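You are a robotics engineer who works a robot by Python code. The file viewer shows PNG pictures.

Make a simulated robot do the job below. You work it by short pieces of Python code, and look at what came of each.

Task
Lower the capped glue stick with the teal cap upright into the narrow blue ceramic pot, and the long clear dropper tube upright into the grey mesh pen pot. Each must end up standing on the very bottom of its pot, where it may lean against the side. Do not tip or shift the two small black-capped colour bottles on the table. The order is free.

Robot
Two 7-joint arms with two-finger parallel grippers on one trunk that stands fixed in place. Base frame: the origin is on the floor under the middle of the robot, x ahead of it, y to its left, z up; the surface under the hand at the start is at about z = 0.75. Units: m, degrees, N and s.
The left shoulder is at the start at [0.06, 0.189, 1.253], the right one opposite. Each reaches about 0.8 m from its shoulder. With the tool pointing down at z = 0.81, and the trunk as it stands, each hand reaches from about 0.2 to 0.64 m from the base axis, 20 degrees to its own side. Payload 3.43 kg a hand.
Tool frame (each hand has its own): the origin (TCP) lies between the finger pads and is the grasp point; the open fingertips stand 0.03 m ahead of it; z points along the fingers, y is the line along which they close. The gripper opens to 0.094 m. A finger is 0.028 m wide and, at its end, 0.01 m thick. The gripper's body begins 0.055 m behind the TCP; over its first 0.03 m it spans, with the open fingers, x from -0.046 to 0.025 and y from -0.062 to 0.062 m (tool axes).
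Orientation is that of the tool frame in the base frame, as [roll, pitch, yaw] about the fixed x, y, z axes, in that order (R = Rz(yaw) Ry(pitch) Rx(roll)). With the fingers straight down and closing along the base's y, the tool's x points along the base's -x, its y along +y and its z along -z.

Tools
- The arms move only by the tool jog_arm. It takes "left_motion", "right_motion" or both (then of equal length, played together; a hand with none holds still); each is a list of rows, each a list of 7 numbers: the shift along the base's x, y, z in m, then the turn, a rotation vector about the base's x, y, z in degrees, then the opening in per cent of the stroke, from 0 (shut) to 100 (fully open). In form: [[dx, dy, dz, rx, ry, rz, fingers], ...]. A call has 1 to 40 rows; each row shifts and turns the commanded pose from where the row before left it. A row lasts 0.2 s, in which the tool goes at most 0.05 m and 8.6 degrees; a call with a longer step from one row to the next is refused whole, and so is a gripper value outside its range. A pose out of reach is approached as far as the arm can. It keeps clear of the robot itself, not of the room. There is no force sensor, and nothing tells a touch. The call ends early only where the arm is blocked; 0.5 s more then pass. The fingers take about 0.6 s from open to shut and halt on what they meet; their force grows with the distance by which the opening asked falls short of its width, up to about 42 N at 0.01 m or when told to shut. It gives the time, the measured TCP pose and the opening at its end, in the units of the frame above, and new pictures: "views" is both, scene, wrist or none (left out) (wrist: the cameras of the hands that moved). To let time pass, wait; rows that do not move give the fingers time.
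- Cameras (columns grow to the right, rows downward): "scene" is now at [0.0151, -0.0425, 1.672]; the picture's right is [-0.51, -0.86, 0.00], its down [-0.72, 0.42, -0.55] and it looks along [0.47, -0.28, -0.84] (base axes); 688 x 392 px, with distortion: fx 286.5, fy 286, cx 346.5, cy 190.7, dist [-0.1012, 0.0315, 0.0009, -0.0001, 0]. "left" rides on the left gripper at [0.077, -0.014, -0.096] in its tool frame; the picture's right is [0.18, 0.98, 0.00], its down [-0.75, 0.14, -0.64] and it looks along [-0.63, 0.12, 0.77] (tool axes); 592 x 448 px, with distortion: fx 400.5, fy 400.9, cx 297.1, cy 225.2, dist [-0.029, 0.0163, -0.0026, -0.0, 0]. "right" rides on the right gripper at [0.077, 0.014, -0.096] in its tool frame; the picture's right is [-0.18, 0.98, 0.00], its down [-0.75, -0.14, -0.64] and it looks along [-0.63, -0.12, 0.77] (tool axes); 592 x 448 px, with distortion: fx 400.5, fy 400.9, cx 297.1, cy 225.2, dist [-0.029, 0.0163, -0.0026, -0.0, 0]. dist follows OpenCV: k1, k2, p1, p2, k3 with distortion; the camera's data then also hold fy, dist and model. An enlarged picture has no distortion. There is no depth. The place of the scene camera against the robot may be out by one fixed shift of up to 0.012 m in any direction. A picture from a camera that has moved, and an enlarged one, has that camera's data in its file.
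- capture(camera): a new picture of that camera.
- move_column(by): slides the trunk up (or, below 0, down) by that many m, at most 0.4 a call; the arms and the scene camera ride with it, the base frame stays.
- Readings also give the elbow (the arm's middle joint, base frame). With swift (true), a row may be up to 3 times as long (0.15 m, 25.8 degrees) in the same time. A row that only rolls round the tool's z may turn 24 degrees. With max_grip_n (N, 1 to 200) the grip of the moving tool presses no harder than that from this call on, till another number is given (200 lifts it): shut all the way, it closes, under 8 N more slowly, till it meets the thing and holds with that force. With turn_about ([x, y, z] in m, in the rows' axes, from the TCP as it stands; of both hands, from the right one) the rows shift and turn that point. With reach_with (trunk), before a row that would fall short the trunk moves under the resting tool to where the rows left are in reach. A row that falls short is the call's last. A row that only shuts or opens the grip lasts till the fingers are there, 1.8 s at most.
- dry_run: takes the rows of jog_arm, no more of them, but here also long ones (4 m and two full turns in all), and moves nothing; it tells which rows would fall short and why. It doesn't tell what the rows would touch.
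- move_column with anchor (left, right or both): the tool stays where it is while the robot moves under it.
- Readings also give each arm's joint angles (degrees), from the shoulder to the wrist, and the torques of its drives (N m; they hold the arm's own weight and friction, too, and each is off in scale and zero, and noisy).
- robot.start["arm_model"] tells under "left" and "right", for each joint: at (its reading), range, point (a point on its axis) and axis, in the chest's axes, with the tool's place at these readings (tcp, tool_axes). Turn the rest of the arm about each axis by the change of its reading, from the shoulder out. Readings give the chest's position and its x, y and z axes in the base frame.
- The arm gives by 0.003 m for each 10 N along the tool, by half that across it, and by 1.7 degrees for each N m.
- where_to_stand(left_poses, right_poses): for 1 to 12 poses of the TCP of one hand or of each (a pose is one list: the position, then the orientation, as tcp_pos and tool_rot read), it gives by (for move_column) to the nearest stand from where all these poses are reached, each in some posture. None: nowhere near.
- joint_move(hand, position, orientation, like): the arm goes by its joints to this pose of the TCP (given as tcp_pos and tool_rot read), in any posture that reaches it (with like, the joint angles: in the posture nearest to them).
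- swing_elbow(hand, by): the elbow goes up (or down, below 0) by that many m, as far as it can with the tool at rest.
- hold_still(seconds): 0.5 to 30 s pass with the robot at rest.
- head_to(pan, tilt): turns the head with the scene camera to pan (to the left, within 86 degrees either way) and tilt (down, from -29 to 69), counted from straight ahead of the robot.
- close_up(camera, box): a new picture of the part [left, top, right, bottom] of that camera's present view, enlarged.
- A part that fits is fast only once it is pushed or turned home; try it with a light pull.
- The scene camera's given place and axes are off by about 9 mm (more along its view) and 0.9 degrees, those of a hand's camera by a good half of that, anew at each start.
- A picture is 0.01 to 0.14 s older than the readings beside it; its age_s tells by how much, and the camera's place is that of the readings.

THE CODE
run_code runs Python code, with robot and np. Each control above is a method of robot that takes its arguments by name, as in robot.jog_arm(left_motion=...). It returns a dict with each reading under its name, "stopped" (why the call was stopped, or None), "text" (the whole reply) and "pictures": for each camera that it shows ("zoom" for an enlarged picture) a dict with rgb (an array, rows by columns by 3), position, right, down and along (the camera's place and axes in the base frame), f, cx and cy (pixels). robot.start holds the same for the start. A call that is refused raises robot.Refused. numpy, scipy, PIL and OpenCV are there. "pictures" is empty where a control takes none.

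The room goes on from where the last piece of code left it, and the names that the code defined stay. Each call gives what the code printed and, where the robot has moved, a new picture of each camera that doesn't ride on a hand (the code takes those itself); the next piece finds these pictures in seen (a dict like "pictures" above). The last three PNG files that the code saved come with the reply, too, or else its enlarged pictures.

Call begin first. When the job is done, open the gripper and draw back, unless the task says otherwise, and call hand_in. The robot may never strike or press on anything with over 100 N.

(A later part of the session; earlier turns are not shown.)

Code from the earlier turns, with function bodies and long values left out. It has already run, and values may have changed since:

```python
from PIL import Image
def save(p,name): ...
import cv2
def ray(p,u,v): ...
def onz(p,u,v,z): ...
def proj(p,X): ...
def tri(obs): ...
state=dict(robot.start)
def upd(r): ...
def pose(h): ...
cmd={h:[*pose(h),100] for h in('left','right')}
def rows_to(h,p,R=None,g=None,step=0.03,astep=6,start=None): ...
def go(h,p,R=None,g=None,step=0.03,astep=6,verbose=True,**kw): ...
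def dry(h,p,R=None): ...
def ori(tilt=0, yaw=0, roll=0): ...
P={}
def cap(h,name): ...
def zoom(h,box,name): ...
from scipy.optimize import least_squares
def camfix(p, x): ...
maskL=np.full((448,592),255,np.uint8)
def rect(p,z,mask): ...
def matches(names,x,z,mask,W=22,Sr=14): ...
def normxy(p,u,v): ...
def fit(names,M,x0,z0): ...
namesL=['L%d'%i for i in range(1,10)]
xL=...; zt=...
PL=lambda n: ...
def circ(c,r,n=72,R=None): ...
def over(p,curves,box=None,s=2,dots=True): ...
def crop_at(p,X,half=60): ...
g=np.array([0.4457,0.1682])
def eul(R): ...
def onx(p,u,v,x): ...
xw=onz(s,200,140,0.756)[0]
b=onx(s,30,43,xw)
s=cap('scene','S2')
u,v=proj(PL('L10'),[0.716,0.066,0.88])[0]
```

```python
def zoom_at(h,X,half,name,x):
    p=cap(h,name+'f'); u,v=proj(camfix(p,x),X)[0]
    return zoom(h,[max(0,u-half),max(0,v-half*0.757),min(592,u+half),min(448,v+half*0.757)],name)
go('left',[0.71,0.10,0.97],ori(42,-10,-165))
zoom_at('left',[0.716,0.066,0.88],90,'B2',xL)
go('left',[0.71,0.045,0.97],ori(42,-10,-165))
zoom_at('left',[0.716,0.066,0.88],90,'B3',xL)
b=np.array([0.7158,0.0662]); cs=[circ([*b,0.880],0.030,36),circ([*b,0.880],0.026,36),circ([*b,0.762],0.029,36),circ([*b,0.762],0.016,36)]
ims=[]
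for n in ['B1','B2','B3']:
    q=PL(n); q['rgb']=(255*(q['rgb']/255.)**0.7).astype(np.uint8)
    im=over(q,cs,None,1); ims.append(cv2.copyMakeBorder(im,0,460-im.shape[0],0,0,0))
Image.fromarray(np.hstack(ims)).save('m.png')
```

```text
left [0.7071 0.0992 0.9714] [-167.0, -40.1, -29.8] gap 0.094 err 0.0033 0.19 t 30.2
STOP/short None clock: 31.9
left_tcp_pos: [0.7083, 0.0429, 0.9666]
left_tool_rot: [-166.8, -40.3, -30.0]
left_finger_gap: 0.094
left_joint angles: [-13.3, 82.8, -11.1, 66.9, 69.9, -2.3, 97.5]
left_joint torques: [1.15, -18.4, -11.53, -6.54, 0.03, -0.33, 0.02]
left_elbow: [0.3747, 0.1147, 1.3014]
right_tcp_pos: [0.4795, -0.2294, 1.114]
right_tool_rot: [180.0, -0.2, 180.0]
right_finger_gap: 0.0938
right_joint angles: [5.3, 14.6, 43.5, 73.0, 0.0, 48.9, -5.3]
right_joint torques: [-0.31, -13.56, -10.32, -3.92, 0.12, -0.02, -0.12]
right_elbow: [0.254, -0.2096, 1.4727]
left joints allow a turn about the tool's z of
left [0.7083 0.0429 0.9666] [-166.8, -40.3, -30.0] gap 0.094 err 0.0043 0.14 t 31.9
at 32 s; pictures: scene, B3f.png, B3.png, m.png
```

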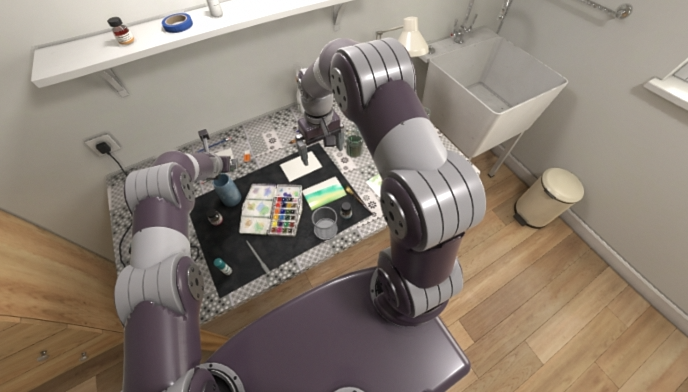

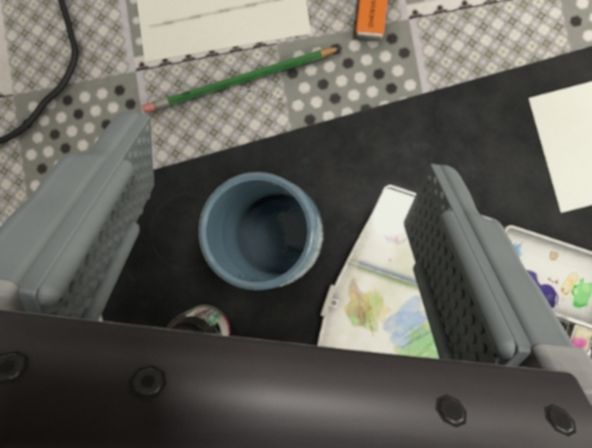

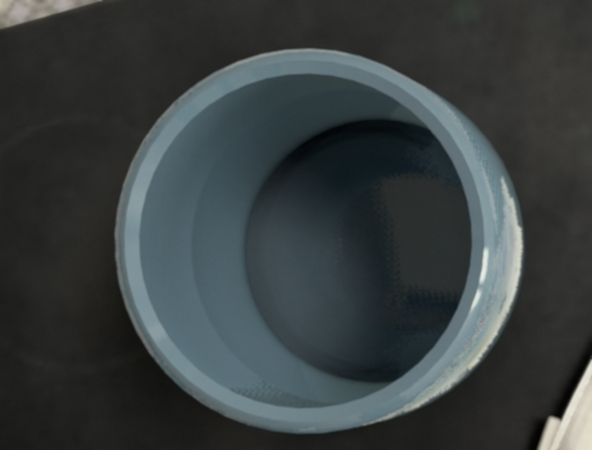

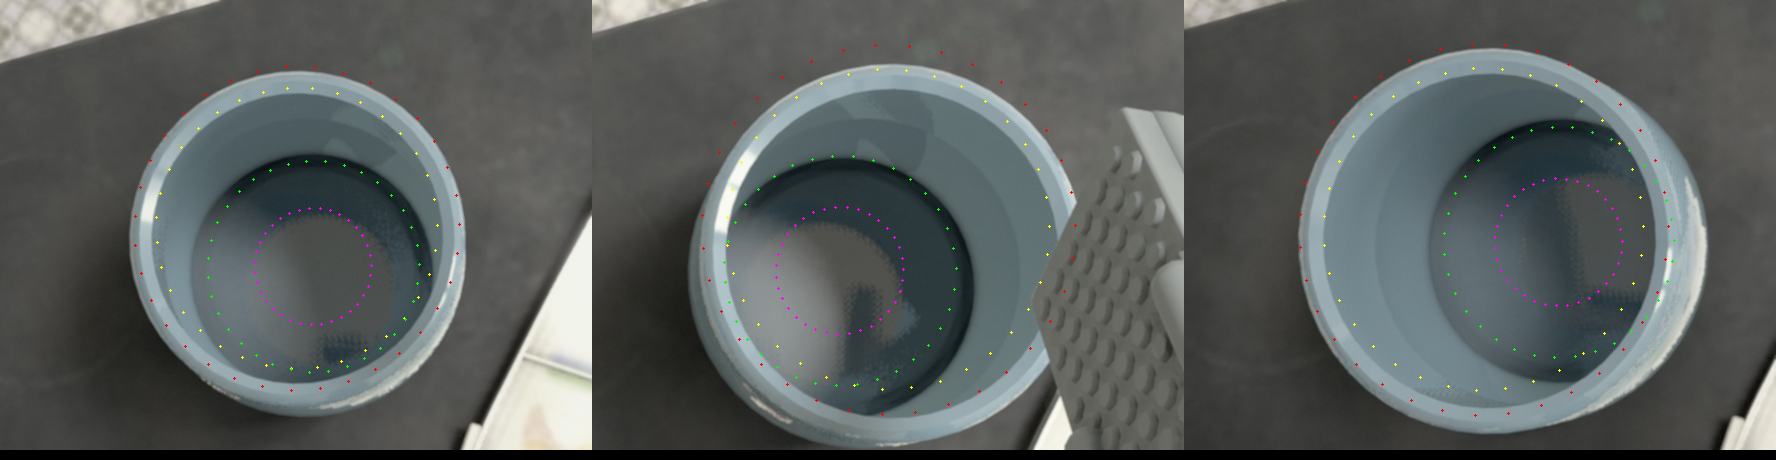

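```python
for a,b_ in (('L10','B1'),('B2f','B2'),('B3f','B3')): print(P[a]['position'],P[b_]['position'],P[a]['age_s'],P[b_]['age_s'],P[a]['tcp'][0])
namesL2=namesL+['L10','B2f','B3f']
M=matches(namesL2,xL,zt,maskL,Sr=10)
y=fit(namesL2,M,xL,zt)
print(y[7:].reshape(-1,6)*np.array([57.3]*3+[1000]*3))
def edge_circle(p,c0,r0,angs,w=6,sign=0):
    g=cv2.GaussianBlur(cv2.cvtColor(p['rgb'],cv2.COLOR_RGB2GRAY).astype(np.float32),(0,0),1.0)
    out=[]
    for a in np.radians(angs):
        rr=np.arange(r0-w,r0+w,0.25); u=c0[0]+rr*np.cos(a); v=c0[1]+rr*np.sin(a)
        s=cv2.remap(g,u[None].astype(np.float32),v[None].astype(np.float32),cv2.INTER_LINEAR)[0]
        d=np.gradient(s); d=np.abs(d) if sign==0 else sign*d
        i=np.argmax(d); out.append((u[i],v[i]))
    return out
def fitcirc(obs,x0):
    rs=[ray(p,u,v) for p,pts in obs for u,v in pts]; O=np.array([r[0] for r in rs]); D=np.array([r[1] for r in rs])
    def res(x):
        X=O+D*((x[2]-O[:,2])/D[:,2])[:,None]; return np.linalg.norm(X[:,:2]-x[:2],axis=1)-x[3]
    s=least_squares(res,x0,loss='soft_l1',f_scale=0.0003); return s.x,np.median(np.abs(s.fun))
yv=y
def PV(n,base): i=namesL2.index(base); return camfix(P[n],yv[:6]+yv[7+6*i:13+6*i])
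A=np.arange(0,360,10)
rim={'B1':edge_circle(P['B1'],(296.5,238),144,A,sign=1),'B2':edge_circle(P['B2'],(298,251),163,A[(A>40)&(A<330)],sign=1),'B3':edge_circle(P['B3'],(305.5,240.5),166.5,A,sign=1)}
flo={'B1':edge_circle(P['B1'],(315,278),124,np.arange(160,345,8),w=10,sign=1),'B2':edge_circle(P['B2'],(247,291),134,np.arange(-130,60,8),w=10,sign=1),'B3':edge_circle(P['B3'],(376,251),131,np.arange(95,290,8),w=10,sign=1)}
bs={'B1':'L10','B2':'B2f','B3':'B3f'}
print('rim',fitcirc([(PV(n,bs[n]),rim[n]) for n in rim],[0.716,0.066,0.88,0.026]))
print('floor',fitcirc([(PV(n,bs[n]),flo[n]) for n in rim],[0.716,0.066,0.76,0.03]))
```

```text
[0.6925 0.0662 1.1232] [0.6925 0.0662 1.1232] 0.043 0.043 [0.6976 0.0704 0.9988]
[0.7027 0.0957 1.0947] [0.7027 0.0957 1.0947] 0.041 0.041 [0.7071 0.0992 0.9714]
[0.702  0.0383 1.0913] [0.702  0.0383 1.0913] 0.055 0.055 [0.7083 0.0429 0.9666]
N 852 med 0.00010952503864408459 x [-0.0242 -0.0947  0.1155] [ 0.004  -0.002   0.0013  0.7533] sd [0.034  0.0464 0.068 ] [0.0004 0.0005 0.0008 0.001 ]
[[ 0.0279 -0.009  -0.0007  0.2571  0.1203 -0.1525]
 [ 0.0269  0.0098 -0.0276 -0.3077 -0.4117  0.6099]
 [ 0.0135 -0.0494 -0.0106  0.0224 -0.3451 -0.505 ]
 [-0.0653 -0.0408  0.0242 -0.0722  0.3135 -0.1035]
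 [-0.0312  0.0649  0.0448 -0.0421 -0.1272  0.2691]
 [-0.1126  0.02    0.0473  0.3484  0.8049  0.2841]
 [-0.0191  0.0065  0.0096  0.009   0.0698 -0.169 ]
 [-0.0271 -0.0605 -0.0177 -0.2239  0.104   0.5108]
 [ 0.1283 -0.0062 -0.0169 -0.1542 -0.6049  0.3167]
 [-0.0613  0.0965 -0.0272  0.3032  0.3391 -0.0543]
 [ 0.1894 -0.0146  0.0213 -0.0703 -0.5847 -1.2885]
 [-0.0698 -0.0191 -0.0438 -0.0301  0.3027  0.2948]]
rim (array([0.7147, 0.0655, 0.8788, 0.027 ]), np.float64(4.658527874125927e-05))
floor (array([0.7144, 0.0659, 0.7643, 0.0329]), np.float64(0.00011789233575363461))
at 32 s; pictures: none, as the robot has not moved
```

```python
go('left',[0.55,0.10,1.08],ori(42,-10,-165))
print(dry('left',[0.42,0.05,1.22],ori(100,-70,-165)))
print(dry('left',[0.42,0.05,1.22],ori(90,-60,-90)))
u,v=proj(cap('scene','S2'),pose('right')[0])[0]
zoom('scene',[u-45,v-28,u+45,v+28],'F1');
```

```text
STOP/short None clock: 34.6
left_tcp_pos: [0.5466, 0.1029, 1.0825]
left_tool_rot: [-166.8, -40.4, -30.0]
left_finger_gap: 0.094
left_joint angles: [-10.1, -5.3, 79.7, 63.3, 49.8, 0.0, 115.2]
left_joint torques: [0.89, -8.71, -10.67, -5.98, 0.06, -0.48, -0.04]
left_elbow: [0.2051, 0.1625, 1.416]
right_tcp_pos: [0.4805, -0.2291, 1.1139]
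right_tool_rot: [180.0, -0.1, 180.0]
right_finger_gap: 0.0938
right_joint angles: [5.3, 18.7, 30.8, 81.5, 0.0, 49.1, -5.3]
right_joint torques: [-0.12, -12.89, -9.91, -3.92, 0.03, 0.1, -0.05]
right_elbow: [0.2529, -0.2055, 1.4716]
left joints allow a turn about the tool's z of: 
left [0.5466 0.1029 1.0825] [-166.8, -40.4, -30.0] gap 0.094 err 0.0051 0.19 t 34.6
left hand would fall short: row 7, 8, 9, 10, 11 (row 7: joint 2, 6 at its end (1 is at the shoulder); short by 0.017 m and 7.0 degrees; another posture of the arm reaches the last pose; with reach_with the robot looks for a place from which the rows are in reach)
every row is in reach
at 35 s; pictures: scene, S2.png, F1.png
```

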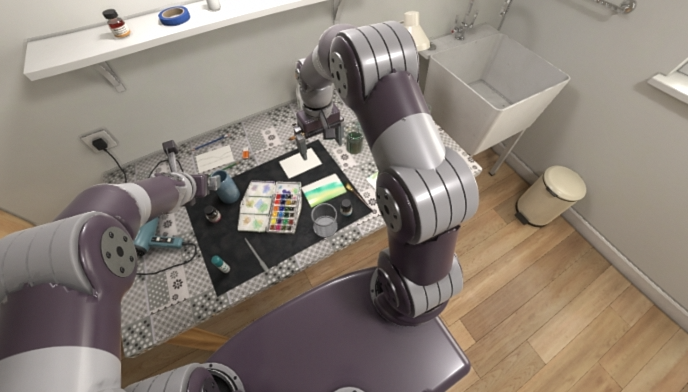

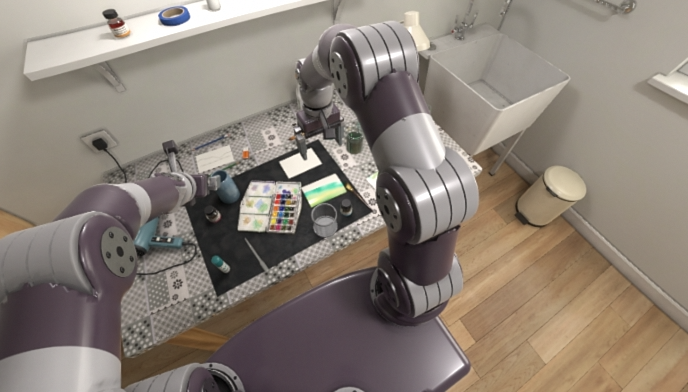

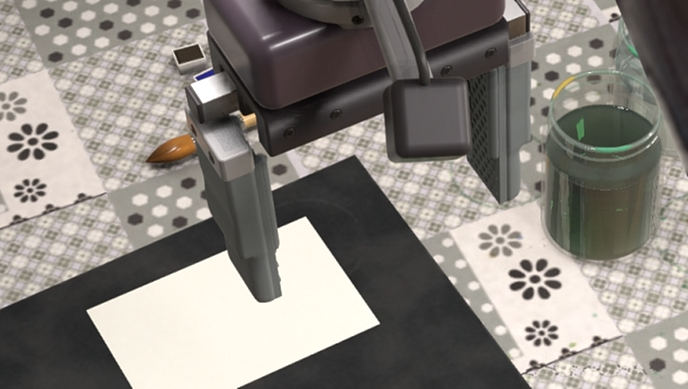

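```python
go('left',[0.42,0.05,1.22],ori(90,-60,-90),g=30)
print(state['left_joint angles'])
u,v=proj(cap('scene','S2'),pose('left')[0])[0]
zoom('scene',[u-50,v-30,u+50,v+30],'F1');
s=P['S2']; d=pose('left')[0]-s['position']; print('view dir in tool',pose('left')[1].inv().apply(d/np.linalg.norm(d)))
cap('left','L11');
```

```text
left [0.4222 0.0492 1.2195] [-90.2, -0.4, -150.1] gap 0.0285 err 0.0024 0.46 t 40.1
[8.4, -8.1, 75.3, 93.1, -69.7, -82.8, 108.8]
view dir in tool [-0.6352  0.7467  0.1977]
at 40 s; pictures: scene, S2.png, F1.png, L11.png
```

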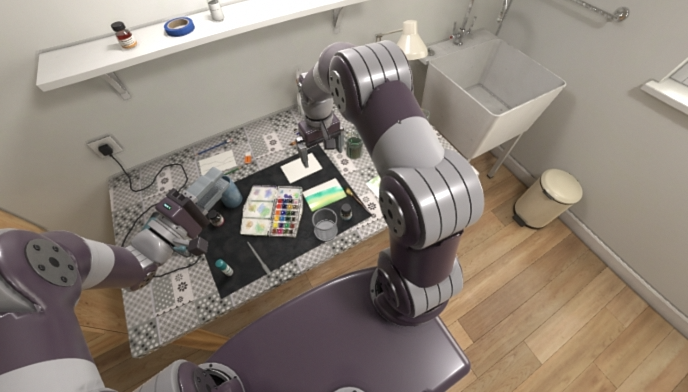

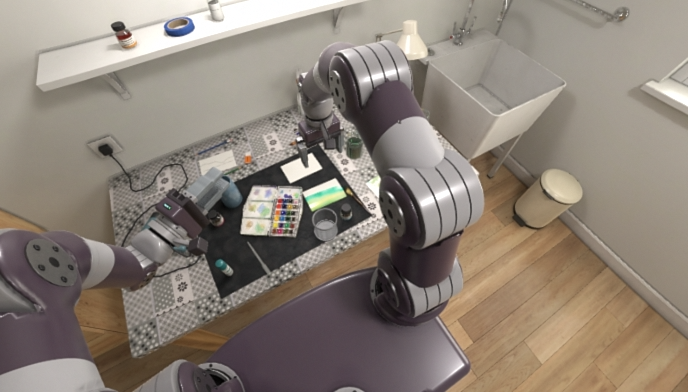

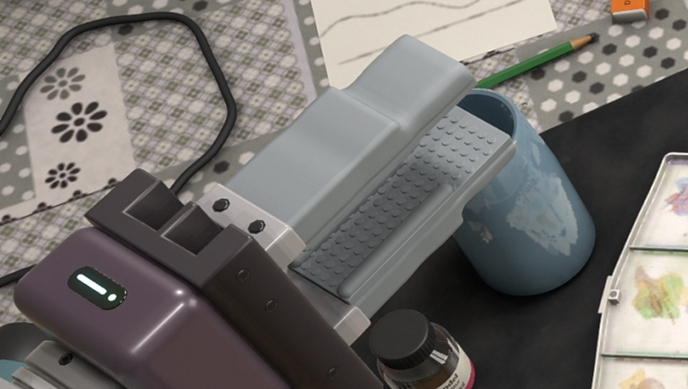

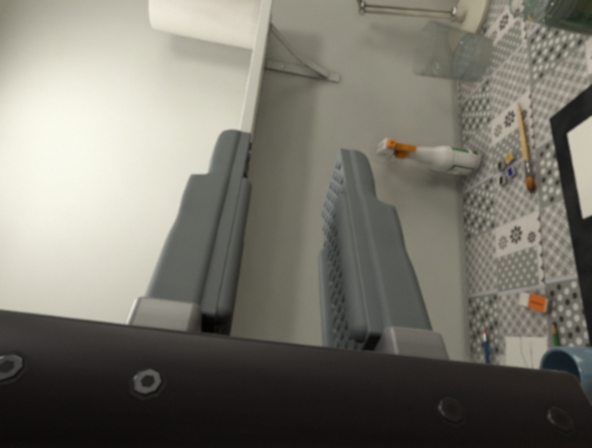

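```python
xL=yv[:6].copy(); zt=0.7545
def totool(p):
    t,R=p['tcp']; q=dict(p); Ri=R.inv()
    q['position']=Ri.apply(np.array(p['position'])-t)
    for k in('right','down','along'): q[k]=Ri.apply(np.array(p[k]))
    return q
q=totool(PL('L11')); print(q['position'])
for n,uv in dict(Lin=(251,134),Lout=(221,131),Lstep0=(209,174),Lstep=(190,175),Lroot=(146,296),Rin=(341,150),Rout=(366,154),Rstep0=(376,198),Rstep=(396,208),Rroot=(432,330)).items():
    print(n,onx(q,*uv,0.014))
zoom('left',[170,105,420,294],'F2')
q=totool(PL('F2'))
def box_edges(y0,y1,x0=-0.014,x1=0.014,z0=0.005,z1=0.03,n=12):
    E=[]
    for x in(x0,x1):
        for y_ in(y0,y1): E+= [[x,y_,z] for z in np.linspace(z0,z1,n)]
        E+=[[x,y_,z1] for y_ in np.linspace(y0,y1,5)]
    for y_ in(y0,y1): E+=[[x,y_,z1] for x in np.linspace(x0,x1,n)]
    return np.array(E)
h=0.0285/2
Image.fromarray(over(q,[box_edges(h,h+0.01),box_edges(-h,-h-0.01)],None,2)).save('m.png')
```

```text
[ 0.0768 -0.0111 -0.0921]
Lin [ 0.014  -0.015   0.0272]
Lout [ 0.014  -0.0246  0.0259]
Lstep0 [ 0.014  -0.0241  0.0006]
Lstep [ 0.014  -0.0289 -0.0012]
Lroot [ 0.014  -0.0287 -0.043 ]
Rin [0.014  0.0152 0.0265]
Rout [0.014  0.0239 0.0266]
Rstep0 [0.014  0.0235 0.0014]
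Rstep [ 0.014   0.0288 -0.002 ]
Rroot [ 0.014   0.0285 -0.0432]
at 40 s; pictures: F2.png, m.png
```

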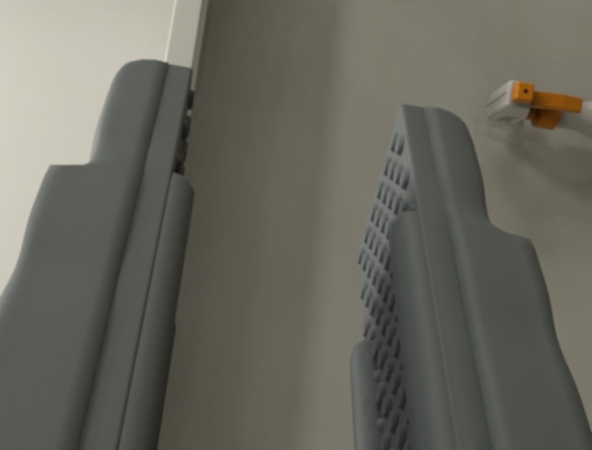

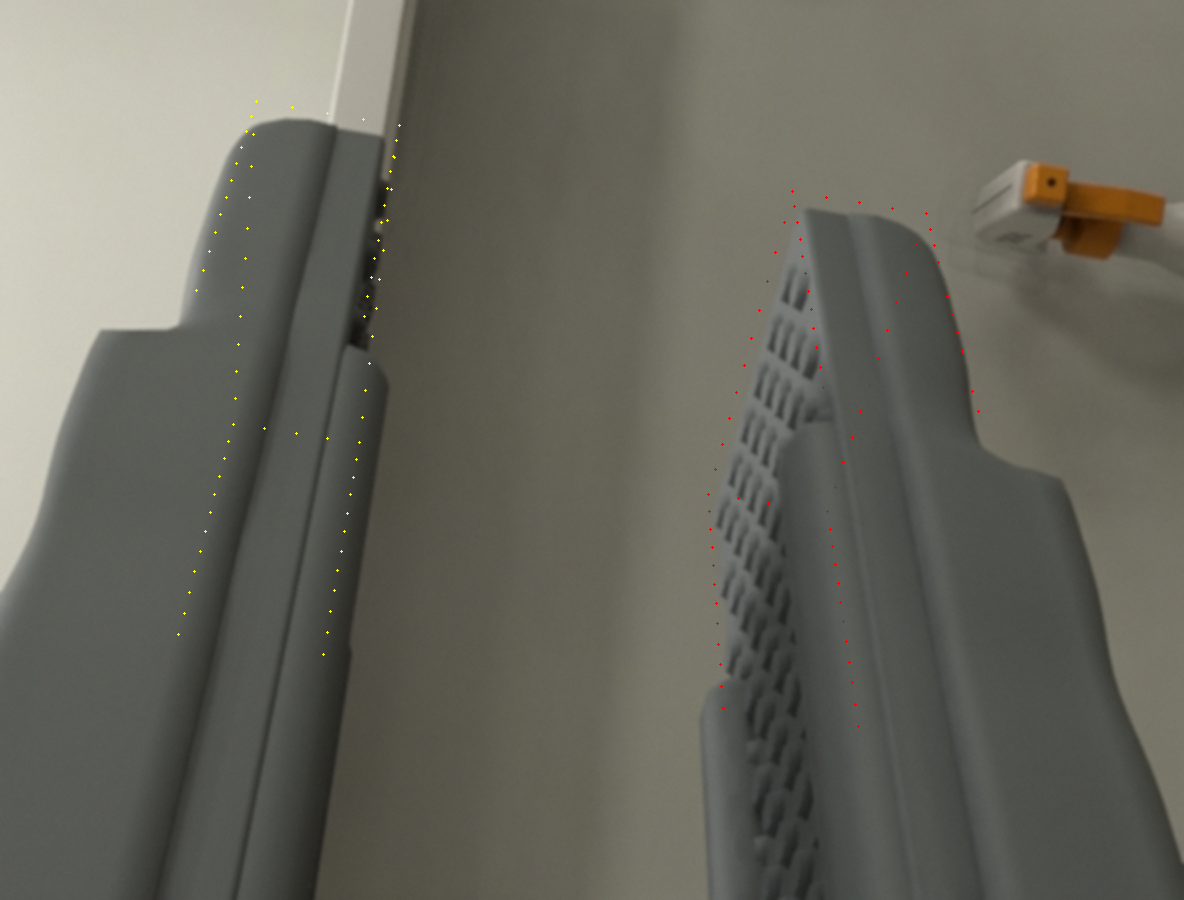

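```python
def tealmask(p):
    a=p['rgb'].astype(float); return ((a[...,1]-a[...,0])+(a[...,2]-a[...,0]))/2/(a.sum(2)/3+25)
def glue_sides(p,c,zs,r=0.0125):
    # subpixel side edges of the teal cap
    T=tealmask(p).astype(np.float32); out=[]
    o=np.array(p['position']); d=np.array([c[0]-o[0],c[1]-o[1],0]); d/=np.linalg.norm(d); n=np.array([-d[1],d[0],0])
    for z in zs:
        for s in(1,-1):
            t=np.arange(r-0.005,r+0.005,0.00005); X=np.array([c[0],c[1],z])+s*t[:,None]*n
            uv=proj(p,X).astype(np.float32); v=cv2.remap(T,uv[None,:,0],uv[None,:,1],cv2.INTER_LINEAR)[0]
            hi,lo=v[:20].mean(),v[-20:].mean()
            if hi-lo<0.15: continue
            i=np.argmax(v<(hi+lo)/2); out.append(tuple(uv[i]))
    return out
def fit_axis(obs,x0):
    rs=[ray(p,u,v) for p,pts in obs for u,v in pts]; O=np.array([r[0] for r in rs])[:,:2]; D=np.array([r[1] for r in rs])[:,:2]; D/=np.linalg.norm(D,axis=1)[:,None]
    f=lambda x:np.abs((x[0]-O[:,0])*D[:,1]-(x[1]-O[:,1])*D[:,0])-x[2]
    s=least_squares(f,x0,loss='soft_l1',f_scale=0.0003); return s.x,np.median(np.abs(s.fun))
obs=[(PV(n,n),glue_sides(PV(n,n),g,np.linspace(0.822,0.843,8))) for n in ['L1','L6','L7','L8','L9']]
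print(fit_axis(obs,[*g,0.0125]))
go('left',[0.45,0.14,1.15],ori(45,-7,-60),g=55)
go('left',[0.43,0.17,1.08],ori(45,-3,0))
r=upd(robot.move_column(by=-0.15,anchor='both')); print(r['text'])
```

```text
(array([0.4447, 0.1674, 0.0125]), np.float64(0.0003355163557394944))
left [0.4524 0.1391 1.1492] [-139.1, 20.4, -119.2] gap 0.0516 err 0.0027 0.30 t 42.7
STOP/short None clock: 45.2
left_tcp_pos: [0.4326, 0.1674, 1.0777]
left_tool_rot: [180.0, 44.8, 177.0]
left_finger_gap: 0.0516
left_joint angles: [-3.1, -3.1, 62.5, 110.5, 0.3, -34.8, -0.1]
left_joint torques: [0.69, -6.52, -8.09, -3.23, 0.19, -0.83, -0.01]
left_elbow: [0.2043, 0.1793, 1.4836]
right_tcp_pos: [0.4807, -0.2288, 1.1139]
right_tool_rot: [180.0, -0.1, 180.0]
right_finger_gap: 0.0938
right_joint angles: [5.3, 13.0, 50.4, 67.1, 0.0, 49.5, -5.3]
right_joint torques: [-0.1, -13.67, -10.06, -3.5, 0.05, 0.02, -0.06]
right_elbow: [0.2515, -0.2074, 1.4731]
left joints allow a turn about the tool's z of: [
left [0.4326 0.1674 1.0777] [180.0, 44.8, 177.0] gap 0.0516 err 0.0043 0.20 t 45.2
clock: 47.7
left_tcp_pos: [0.4328, 0.1688, 1.0789]
left_tool_rot: [-179.9, 44.8, 177.2]
left_finger_gap: 0.0516
left_joint angles: [-3.2, -13.5, 61.8, 112.2, 0.5, -25.4, -0.2]
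left_joint torques: [0.78, -6.06, -8.05, -3.82, 0.1, -0.89, -0.03]
left_elbow: [0.1669, 0.1833, 1.4675]
right_tcp_pos: [0.481, -0.2278, 1.1147]
right_tool_rot: [180.0, -0.1, 180.0]
right_finger_gap: 0.0938
right_joint angles: [5.4, 9.5, 48.4, 66.6, 0.0, 55.5, -5.3]
right_joint torques: [-0.38, -12.99, -10.15, -4.0, 0.08, 0.05, -0.01]
right_elbow: [0.2396, -0.2066, 1.4467]
right hand out of reach, approached as far as the arm can: row 1
trunk travel left (down, up): [-0.806, 0.184]
chest position: [0.0024, -0.0005, 1.2334]
chest axes: [[1.0, 0.0, -0.0013], [0.0, 1.0, 0.0001], [0.0013, -0.0001, 1.0]]
head pan, tilt: [-30.4, 56.9]
at 48 s; pictures: scene
```

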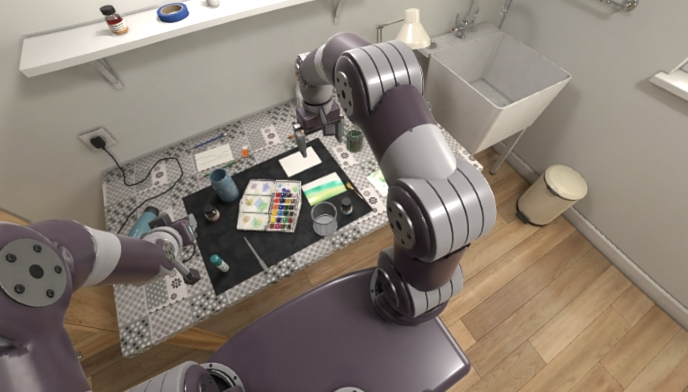

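```python
def go(h,p,R=None,g=None,step=0.03,astep=6,verbose=True,fine=0,tol=0.0006,**kw):
    pm,Rm=pose(h); g0=cmd[h][2]
    if R is None:R=cmd[h][1]
    rows,end=rows_to(h,p,R,g,step,astep,start=[pm,Rm,g0])
    rows=[[float(x) for x in r] for r in rows]+[[0,0,0,0,0,0,float(end[2])]]
    for i in range(0,len(rows),40):
        r=upd(robot.jog_arm(**{h+'_motion':rows[i:i+40]},**kw))
        if r['stopped'] or 'out of reach' in r['text']: 
            print('STOP/short',r['stopped'],[l for l in r['text'].split('\n') if 'reach' in l or 'block' in l]); fine=0; break
    cmd[h]=end
    for k in range(fine):
        pm,Rm=pose(h); e=end[0]-pm; a=(end[1]*Rm.inv()).as_rotvec(degrees=True)
        if np.linalg.norm(e)<tol and np.linalg.norm(a)<0.3: break
        r=upd(robot.jog_arm(**{h+'_motion':[[*map(float,e),*map(float,a),float(end[2])],[0,0,0,0,0,0,float(end[2])]]}))
        if verbose: print('  corr',e,a,'->',end[0]-pose(h)[0])
    pm,Rm=pose(h)
    if verbose: print(h,pm,state[h+'_tool_rot'],'gap',state[h+'_finger_gap'],'err',pm-end[0],'%.2f'%np.degrees((Rm*end[1].inv()).magnitude()),'t',state['clock'],state[h+'_joint angles'])
    return r
go('right',[0.48,-0.36,1.20],ori(45,-20))
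go('left',[0.434,0.168,1.0],ori(45,-3,0))
r=upd(robot.move_column(by=-0.13,anchor='left')); print(r['text'])
r=upd(robot.hold_still(seconds=1)); print(pose('left')[0])
```

```text
right [ 0.4799 -0.3609  1.2015] [-180.0, 45.2, 159.9] gap 0.0938 err [-0.0001 -0.0009  0.0015] 0.22 t 50.9 [23.2, -16.8, 54.7, 92.8, 28.3, 4.7, -30.3]
left [0.4339 0.1672 1.0002] [-179.9, 44.8, 177.2] gap 0.0516 err [-0.0001 -0.0008  0.0002] 0.25 t 52.1 [-3.3, 3.8, 70.4, 101.3, 0.5, -40.2, 0.0]
clock: 54.8
left_tcp_pos: [0.4343, 0.1676, 1.0005]
left_tool_rot: [-179.9, 44.8, 177.2]
left_finger_gap: 0.0516
left_joint angles: [-3.2, -18.3, 57.1, 114.5, 0.8, -18.1, -0.4]
left_joint torques: [0.83, -4.69, -8.49, -4.41, 0.06, -0.86, 0.07]
left_elbow: [0.1391, 0.1868, 1.3701]
right_tcp_pos: [0.4784, -0.3602, 1.0727]
right_tool_rot: [-180.0, 45.2, 159.9]
right_finger_gap: 0.0938
right_joint angles: [23.2, -18.9, 59.4, 89.9, 27.1, 4.9, -29.3]
right_joint torques: [-0.56, -8.69, -10.37, -4.76, 0.06, -0.72, 0.01]
right_elbow: [0.133, -0.2197, 1.3652]
trunk travel left (down, up): [-0.686, 0.304]
chest position: [0.0006, -0.0002, 1.1189]
chest axes: [[1.0, 0.0, -0.0008], [0.0, 1.0, 0.0003], [0.0008, -0.0003, 1.0]]
head pan, tilt: [-30.4, 56.9]
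[0.4342 0.1676 1.0002]
at 56 s; pictures: scene
```

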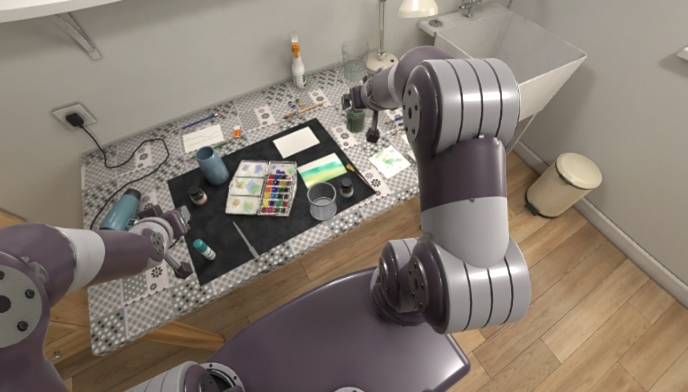

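```python
CORN=np.array([0.0135,0,0.029])
def tcp_for(pt,R,c=CORN): return np.array(pt)-R.apply(c)
Rg=ori(45,-3,0)
G=np.array([0.4447,0.1674])
print(dry('left',tcp_for([*G,0.84],Rg),Rg))
go('left',tcp_for([*G,0.872],Rg),Rg,step=0.02,fine=2)
p=cap('left','G2')
cs=[circ([*G,0.853],0.0125,24),circ([*G,0.8],0.0125,24)]
zoom('left',[170,0,420,189],'G2z')
Image.fromarray(over(PL('G2z'),cs,None,2)).save('m.png')
```

```text
every row is in reach
  corr [0.0005 0.0004 0.0012] [-0.1198  0.4068 -0.1419] -> [ 0.0004 -0.0012 -0.0004]
  corr [ 0.0004 -0.0012 -0.0004] [ 0.2118 -0.0113  0.3121] -> [-0.0002 -0.0005 -0.0007]
left [0.434  0.1685 0.9028] [179.8, 44.7, 176.7] gap 0.0516 err [0.0002 0.0005 0.0007] 0.37 t 58.8 [-3.2, 2.4, 63.8, 107.6, 0.4, -38.5, -0.4]
at 59 s; pictures: scene, G2.png, G2z.png, m.png
```

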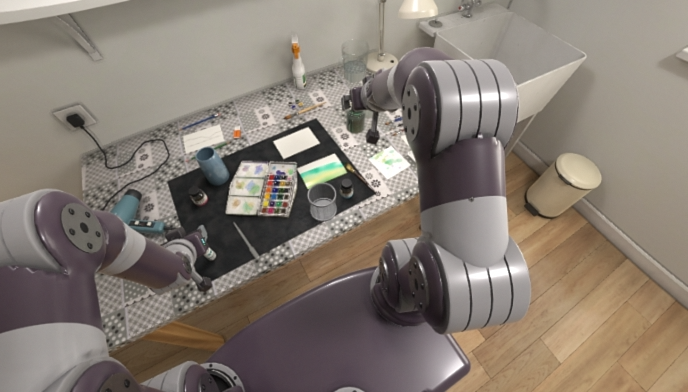

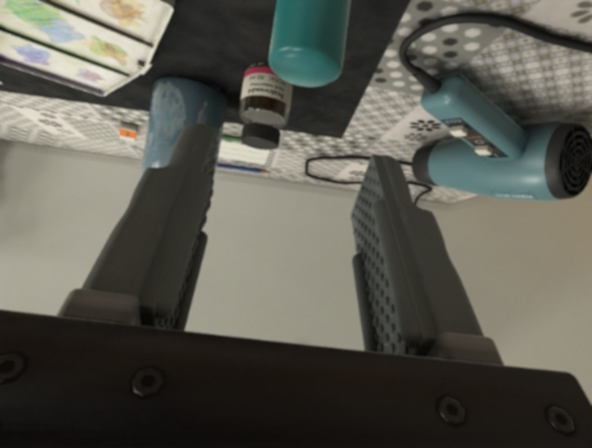

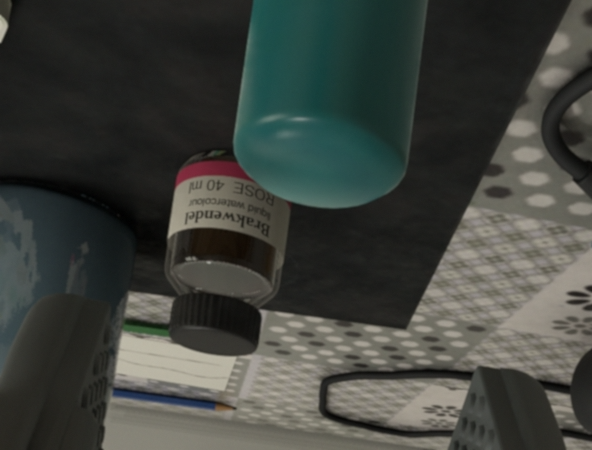

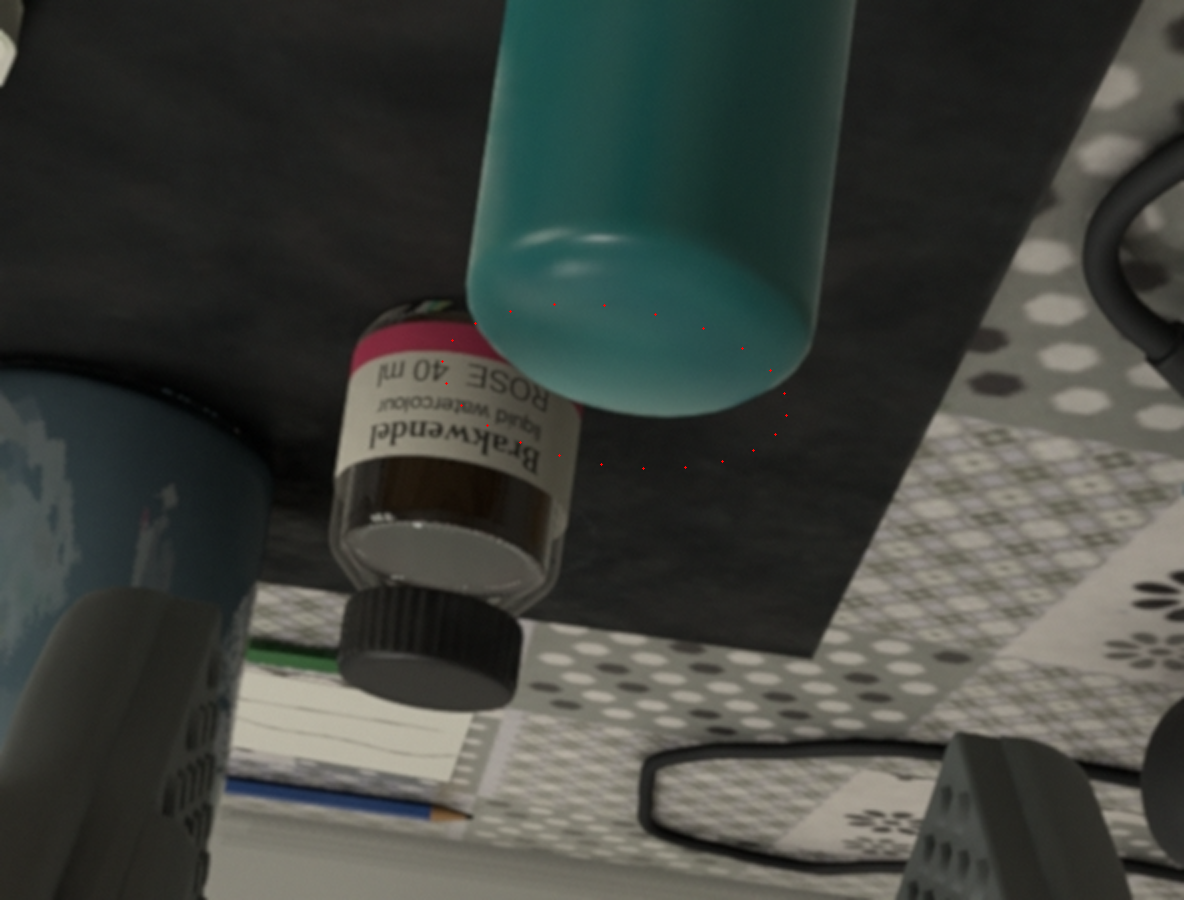

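```python
q=PL('G2z')
o2=[(q,glue_sides(q,G,np.linspace(0.832,0.844,16)))]
a,_=fit_axis(obs+o2,[*G,0.0125]); print(a,_); print(fit_axis(o2+obs[2:4],[*G,0.0125]))
G=a[:2]
def z_at(p,u,v,c,off=0):
    o,d=ray(p,u,v); dh=np.linalg.norm(d[:2]); s=((np.array(c)-o[:2])@d[:2]/dh+off)/dh; return (o+s*d)
print('shoulder L/R',z_at(q,234,143,G),z_at(q,408,162,G),'near edge',z_at(q,325,115,G,-0.012),'far edge',z_at(q,318,207,G,0.009))
go('left',tcp_for([*G,0.8365],Rg),Rg,step=0.01,fine=2)
cap('left','G3'); zoom('left',[170,40,420,229],'G3z');
```

```text
[0.4448 0.1678 0.0125] 0.00037105907612241997
(array([0.4448, 0.1683, 0.0122]), np.float64(0.00031956631848540154))
shoulder L/R [0.444  0.156  0.8471] [0.443  0.1812 0.8463] near edge [0.4327 0.1681 0.8471] far edge [0.4537 0.1696 0.8502]
  corr [-0.002   0.0006  0.0022] [ 0.0051  0.0999 -0.1   ] -> [ 0.0017  0.0014 -0.0011]
  corr [ 0.0017  0.0014 -0.0011] [ 0.0051  0.0999 -0.1   ] -> [-0.0012 -0.0008  0.0008]
left [0.435  0.1692 0.8658] [-180.0, 45.1, 177.1] gap 0.0516 err [ 0.0012  0.0008 -0.0008] 0.14 t 61.0 [-2.8, 7.4, 68.9, 101.3, -0.2, -42.8, 0.1]
at 61 s; pictures: scene, G3.png, G3z.png
```

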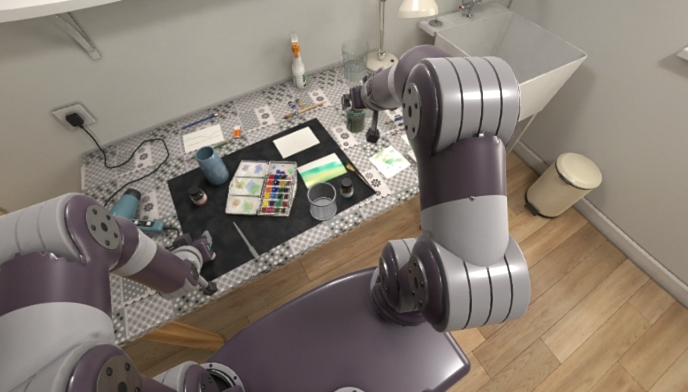

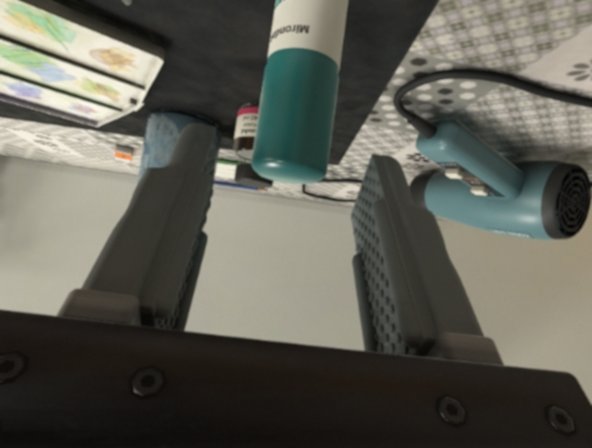

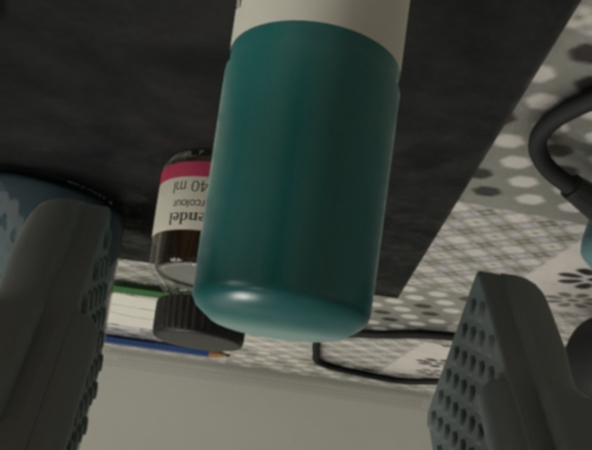

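```python
q=PL('G3z'); qt=totool(q)
print('corners',onx(qt,110,208,0.0135),onx(qt,478,272,0.0135))
print('corners base',z_at(q,110,208,G),z_at(q,478,272,G))
print('cap edges',z_at(q,203,225,G),z_at(q,378,255,G)); print('shoulder',z_at(q,195,293,G),z_at(q,369,318,G),z_at(q,283,339,G))
print(pose('left')[0]+pose('left')[1].apply(CORN))
```

```text
corners [ 0.0135 -0.0262  0.0272] [0.0135 0.0267 0.0263]
corners base [0.4405 0.143  0.8379] [0.4386 0.1938 0.8398]
cap edges [0.4439 0.1555 0.8373] [0.4432 0.1804 0.8381]
shoulder [0.4439 0.1557 0.8471] [0.4432 0.1802 0.8472] [0.4447 0.1687 0.8516]
[0.446  0.1686 0.8358]
at 61 s; pictures: none, as the robot has not moved
```

```python
def grip(h,g,n=1,**kw):
    r=upd(robot.jog_arm(**{h+'_motion':[[0,0,0,0,0,0,float(g)]]*n},**kw)); cmd[h][2]=g; print('gap',state[h+'_finger_gap'],r['stopped'],state['clock']); return r
def rel(h,d,n=1,rv=(0,0,0),verbose=True,**kw):
    g=float(cmd[h][2])
    r=upd(robot.jog_arm(**{h+'_motion':[[*[float(x)/n for x in d],*[float(x)/n for x in rv],g]]*n+[[0,0,0,0,0,0,g]]},**kw))
    if r['stopped'] or 'out of reach' in r['text']: print('STOP',r['stopped'],r['text'])
    if verbose: print(h,state[h+'_tcp_pos'],state[h+'_tool_rot'],'gap',state[h+'_finger_gap'],state[h+'_joint angles'])
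    return r
grip('left',35,max_grip_n=12)
grip('left',0,3,max_grip_n=12)
zoom('left',[170,0,420,189],'G4z'); tcp_grasp=pose('left')
rel('left',[0,0,0.015],3)
zoom('left',[170,0,420,189],'G5z')
Image.fromarray(np.hstack([P['G4z']['rgb'],P['G5z']['rgb']])).save('m.png')
```

```text
gap 0.0336 None 62.4
gap 0.0238 None 63.8
left [0.4353, 0.1706, 0.8802] [179.8, 44.6, 176.9] gap 0.0238 [-2.7, 4.5, 67.1, 103.9, -0.2, -40.1, -0.1]
at 65 s; pictures: scene, G4z.png, G5z.png, m.png
```

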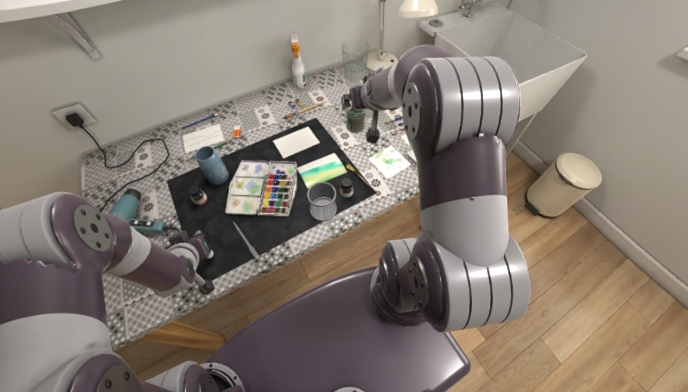

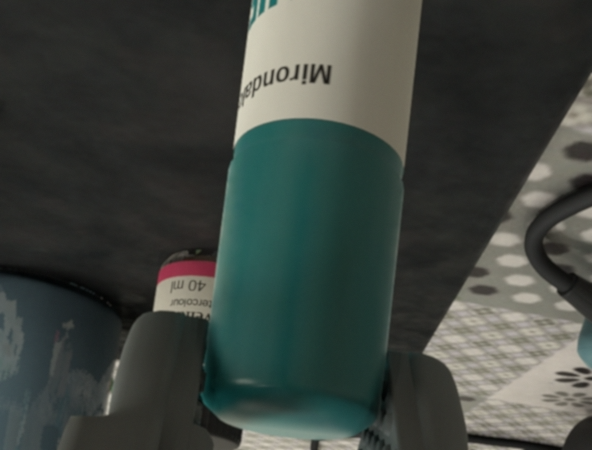

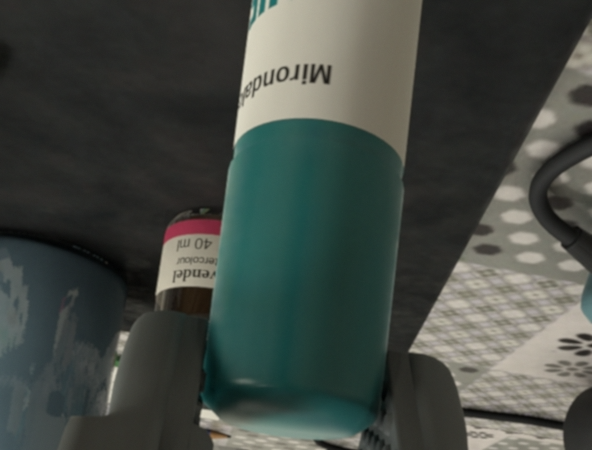

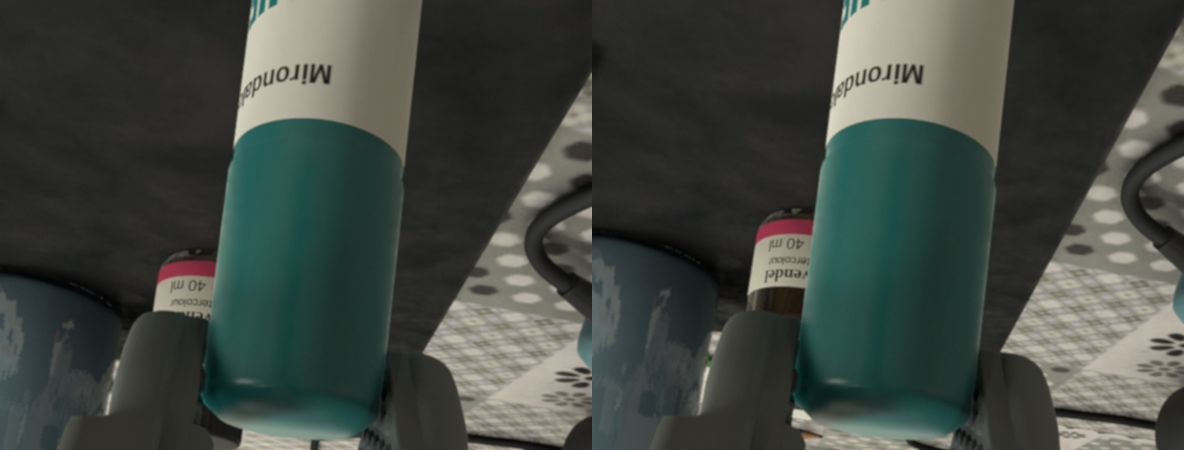

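```python
t0,R0=tcp_grasp
GC=R0.inv().apply(np.array([0.4448,0.1684,0.838])-t0); GAX=R0.inv().apply([0,0,1]); print(GC,GAX)
POT=np.array([0.7147,0.0655]); Rp=ori(45,-10.6)
print(dry('left',[0.435,0.17,1.02],Rg))
go('left',[0.45,0.168,1.025],Rg,step=0.012)
print(dry('left',tcp_for([*POT,0.995],Rp,GC),Rp))
print(dry('left',tcp_for([*POT,0.87],Rp,GC),Rp))
go('left',tcp_for([0.64,0.085,0.995],Rp,GC),Rp,step=0.012)
cap('left','G6'); zoom('left',[170,0,420,189],'G6z');
```

```text
[ 0.0126 -0.0011  0.0264] [-0.7022  0.0037 -0.712 ]
every row is in reach
left [0.4492 0.1658 1.0265] [-179.7, 45.1, 177.1] gap 0.0 err [-0.0008 -0.0022  0.0015] 0.26 t 68.0 [-3.1, -8.0, 40.8, 121.2, -0.4, -19.1, 0.6]
every row is in reach
every row is in reach
left [0.6304 0.0883 1.0217] [179.9, 45.2, 169.9] gap 0.0 err [-0.0002  0.0004 -0.0009] 0.61 t 72.0 [-9.9, 26.2, 27.5, 82.0, -3.8, -1.0, 3.7]
at 72 s; pictures: scene, G6.png, G6z.png
```

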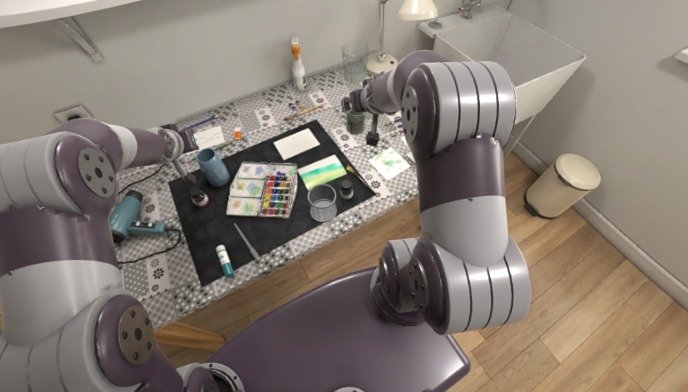

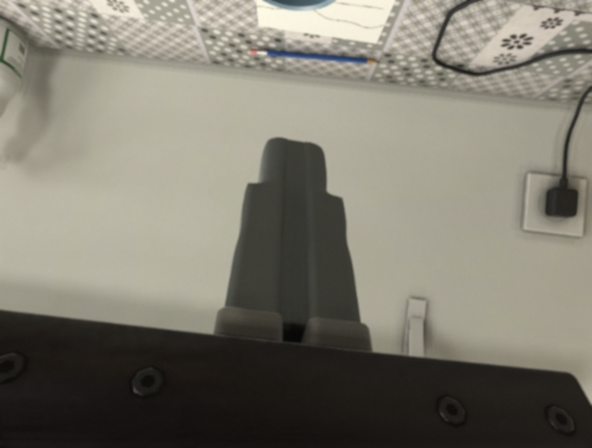

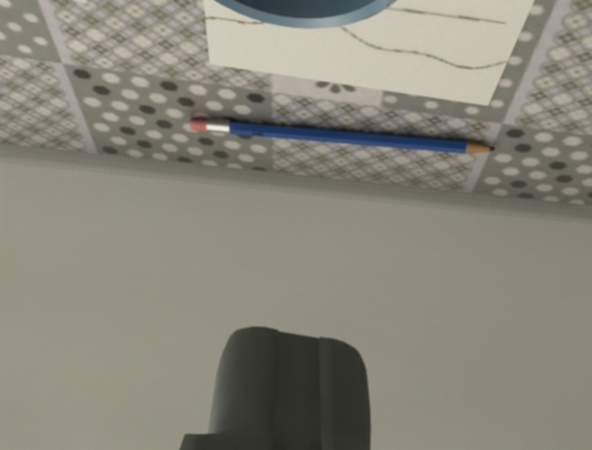

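```python
zoom('scene',[180,205,300,295],'a')
zoom('scene',[170,140,390,290],'b')
grip('left',100,2,max_grip_n=200)
go('left',[0.40,0.13,0.98],ori(-8,-5),step=0.025)
cap('left','G7');
```

```text
gap 0.0939 None 73.0
left [0.4009 0.1304 0.9806] [-179.8, -8.2, 175.0] gap 0.0939 err [0.0009 0.0004 0.0006] 0.28 t 75.7 [-9.2, 25.8, 8.1, 110.1, 1.2, 44.1, 3.3]
at 76 s; pictures: scene, a.png, b.png, G7.png
```

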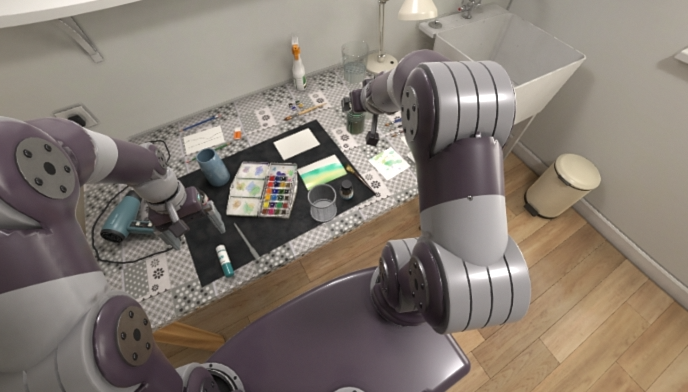

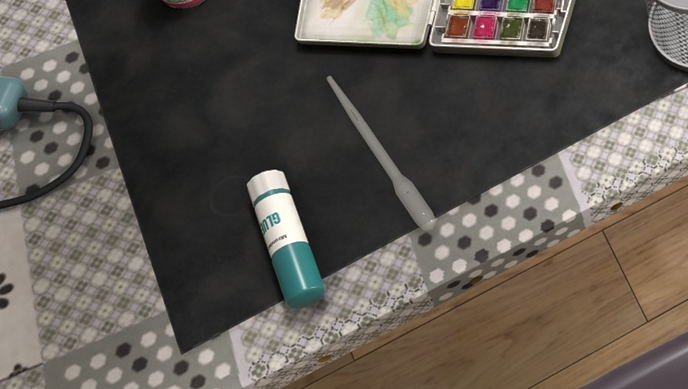

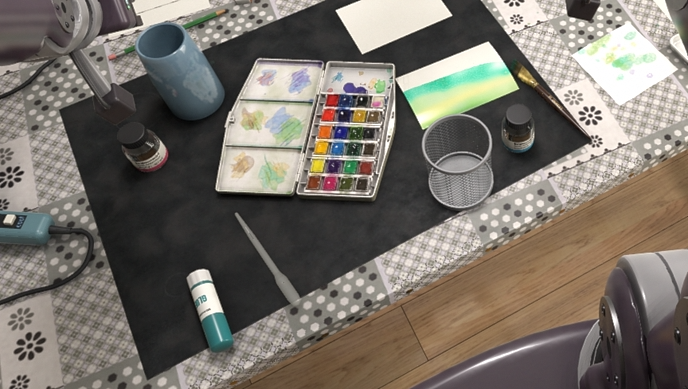

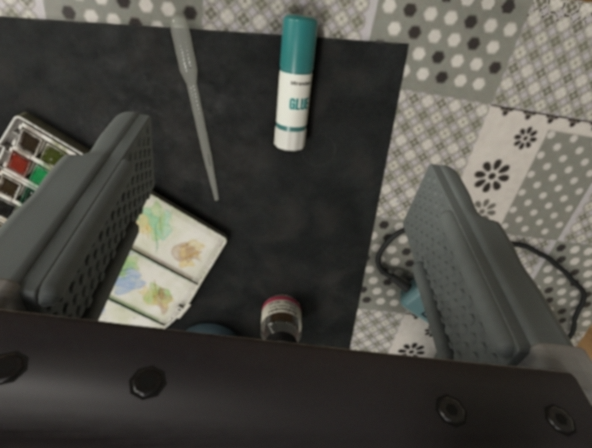

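```python
go('left',[0.37,0.11,0.92],ori(-12,0),step=0.02)
cap('left','G8')
zoom('left',[90,20,420,270],'G8z')
go('left',[0.36,0.06,0.91],ori(-12,20),step=0.02)
cap('left','G9')
zoom('left',[130,20,460,270],'G9z');
```

```text
left [0.3676 0.1099 0.9216] [179.7, -11.6, -179.8] gap 0.0939 err [-0.0024 -0.0001  0.0016] 0.52 t 77.1 [-12.7, 30.3, 13.3, 112.1, 3.9, 35.6, 9.3]
left [0.3618 0.0608 0.9079] [-179.9, -12.5, -160.0] gap 0.0939 err [ 0.0018  0.0008 -0.0021] 0.51 t 78.5 [-18.2, 32.4, 14.3, 110.8, 14.3, 33.1, 25.5]
at 78 s; pictures: scene, G8z.png, G9.png, G9z.png
```

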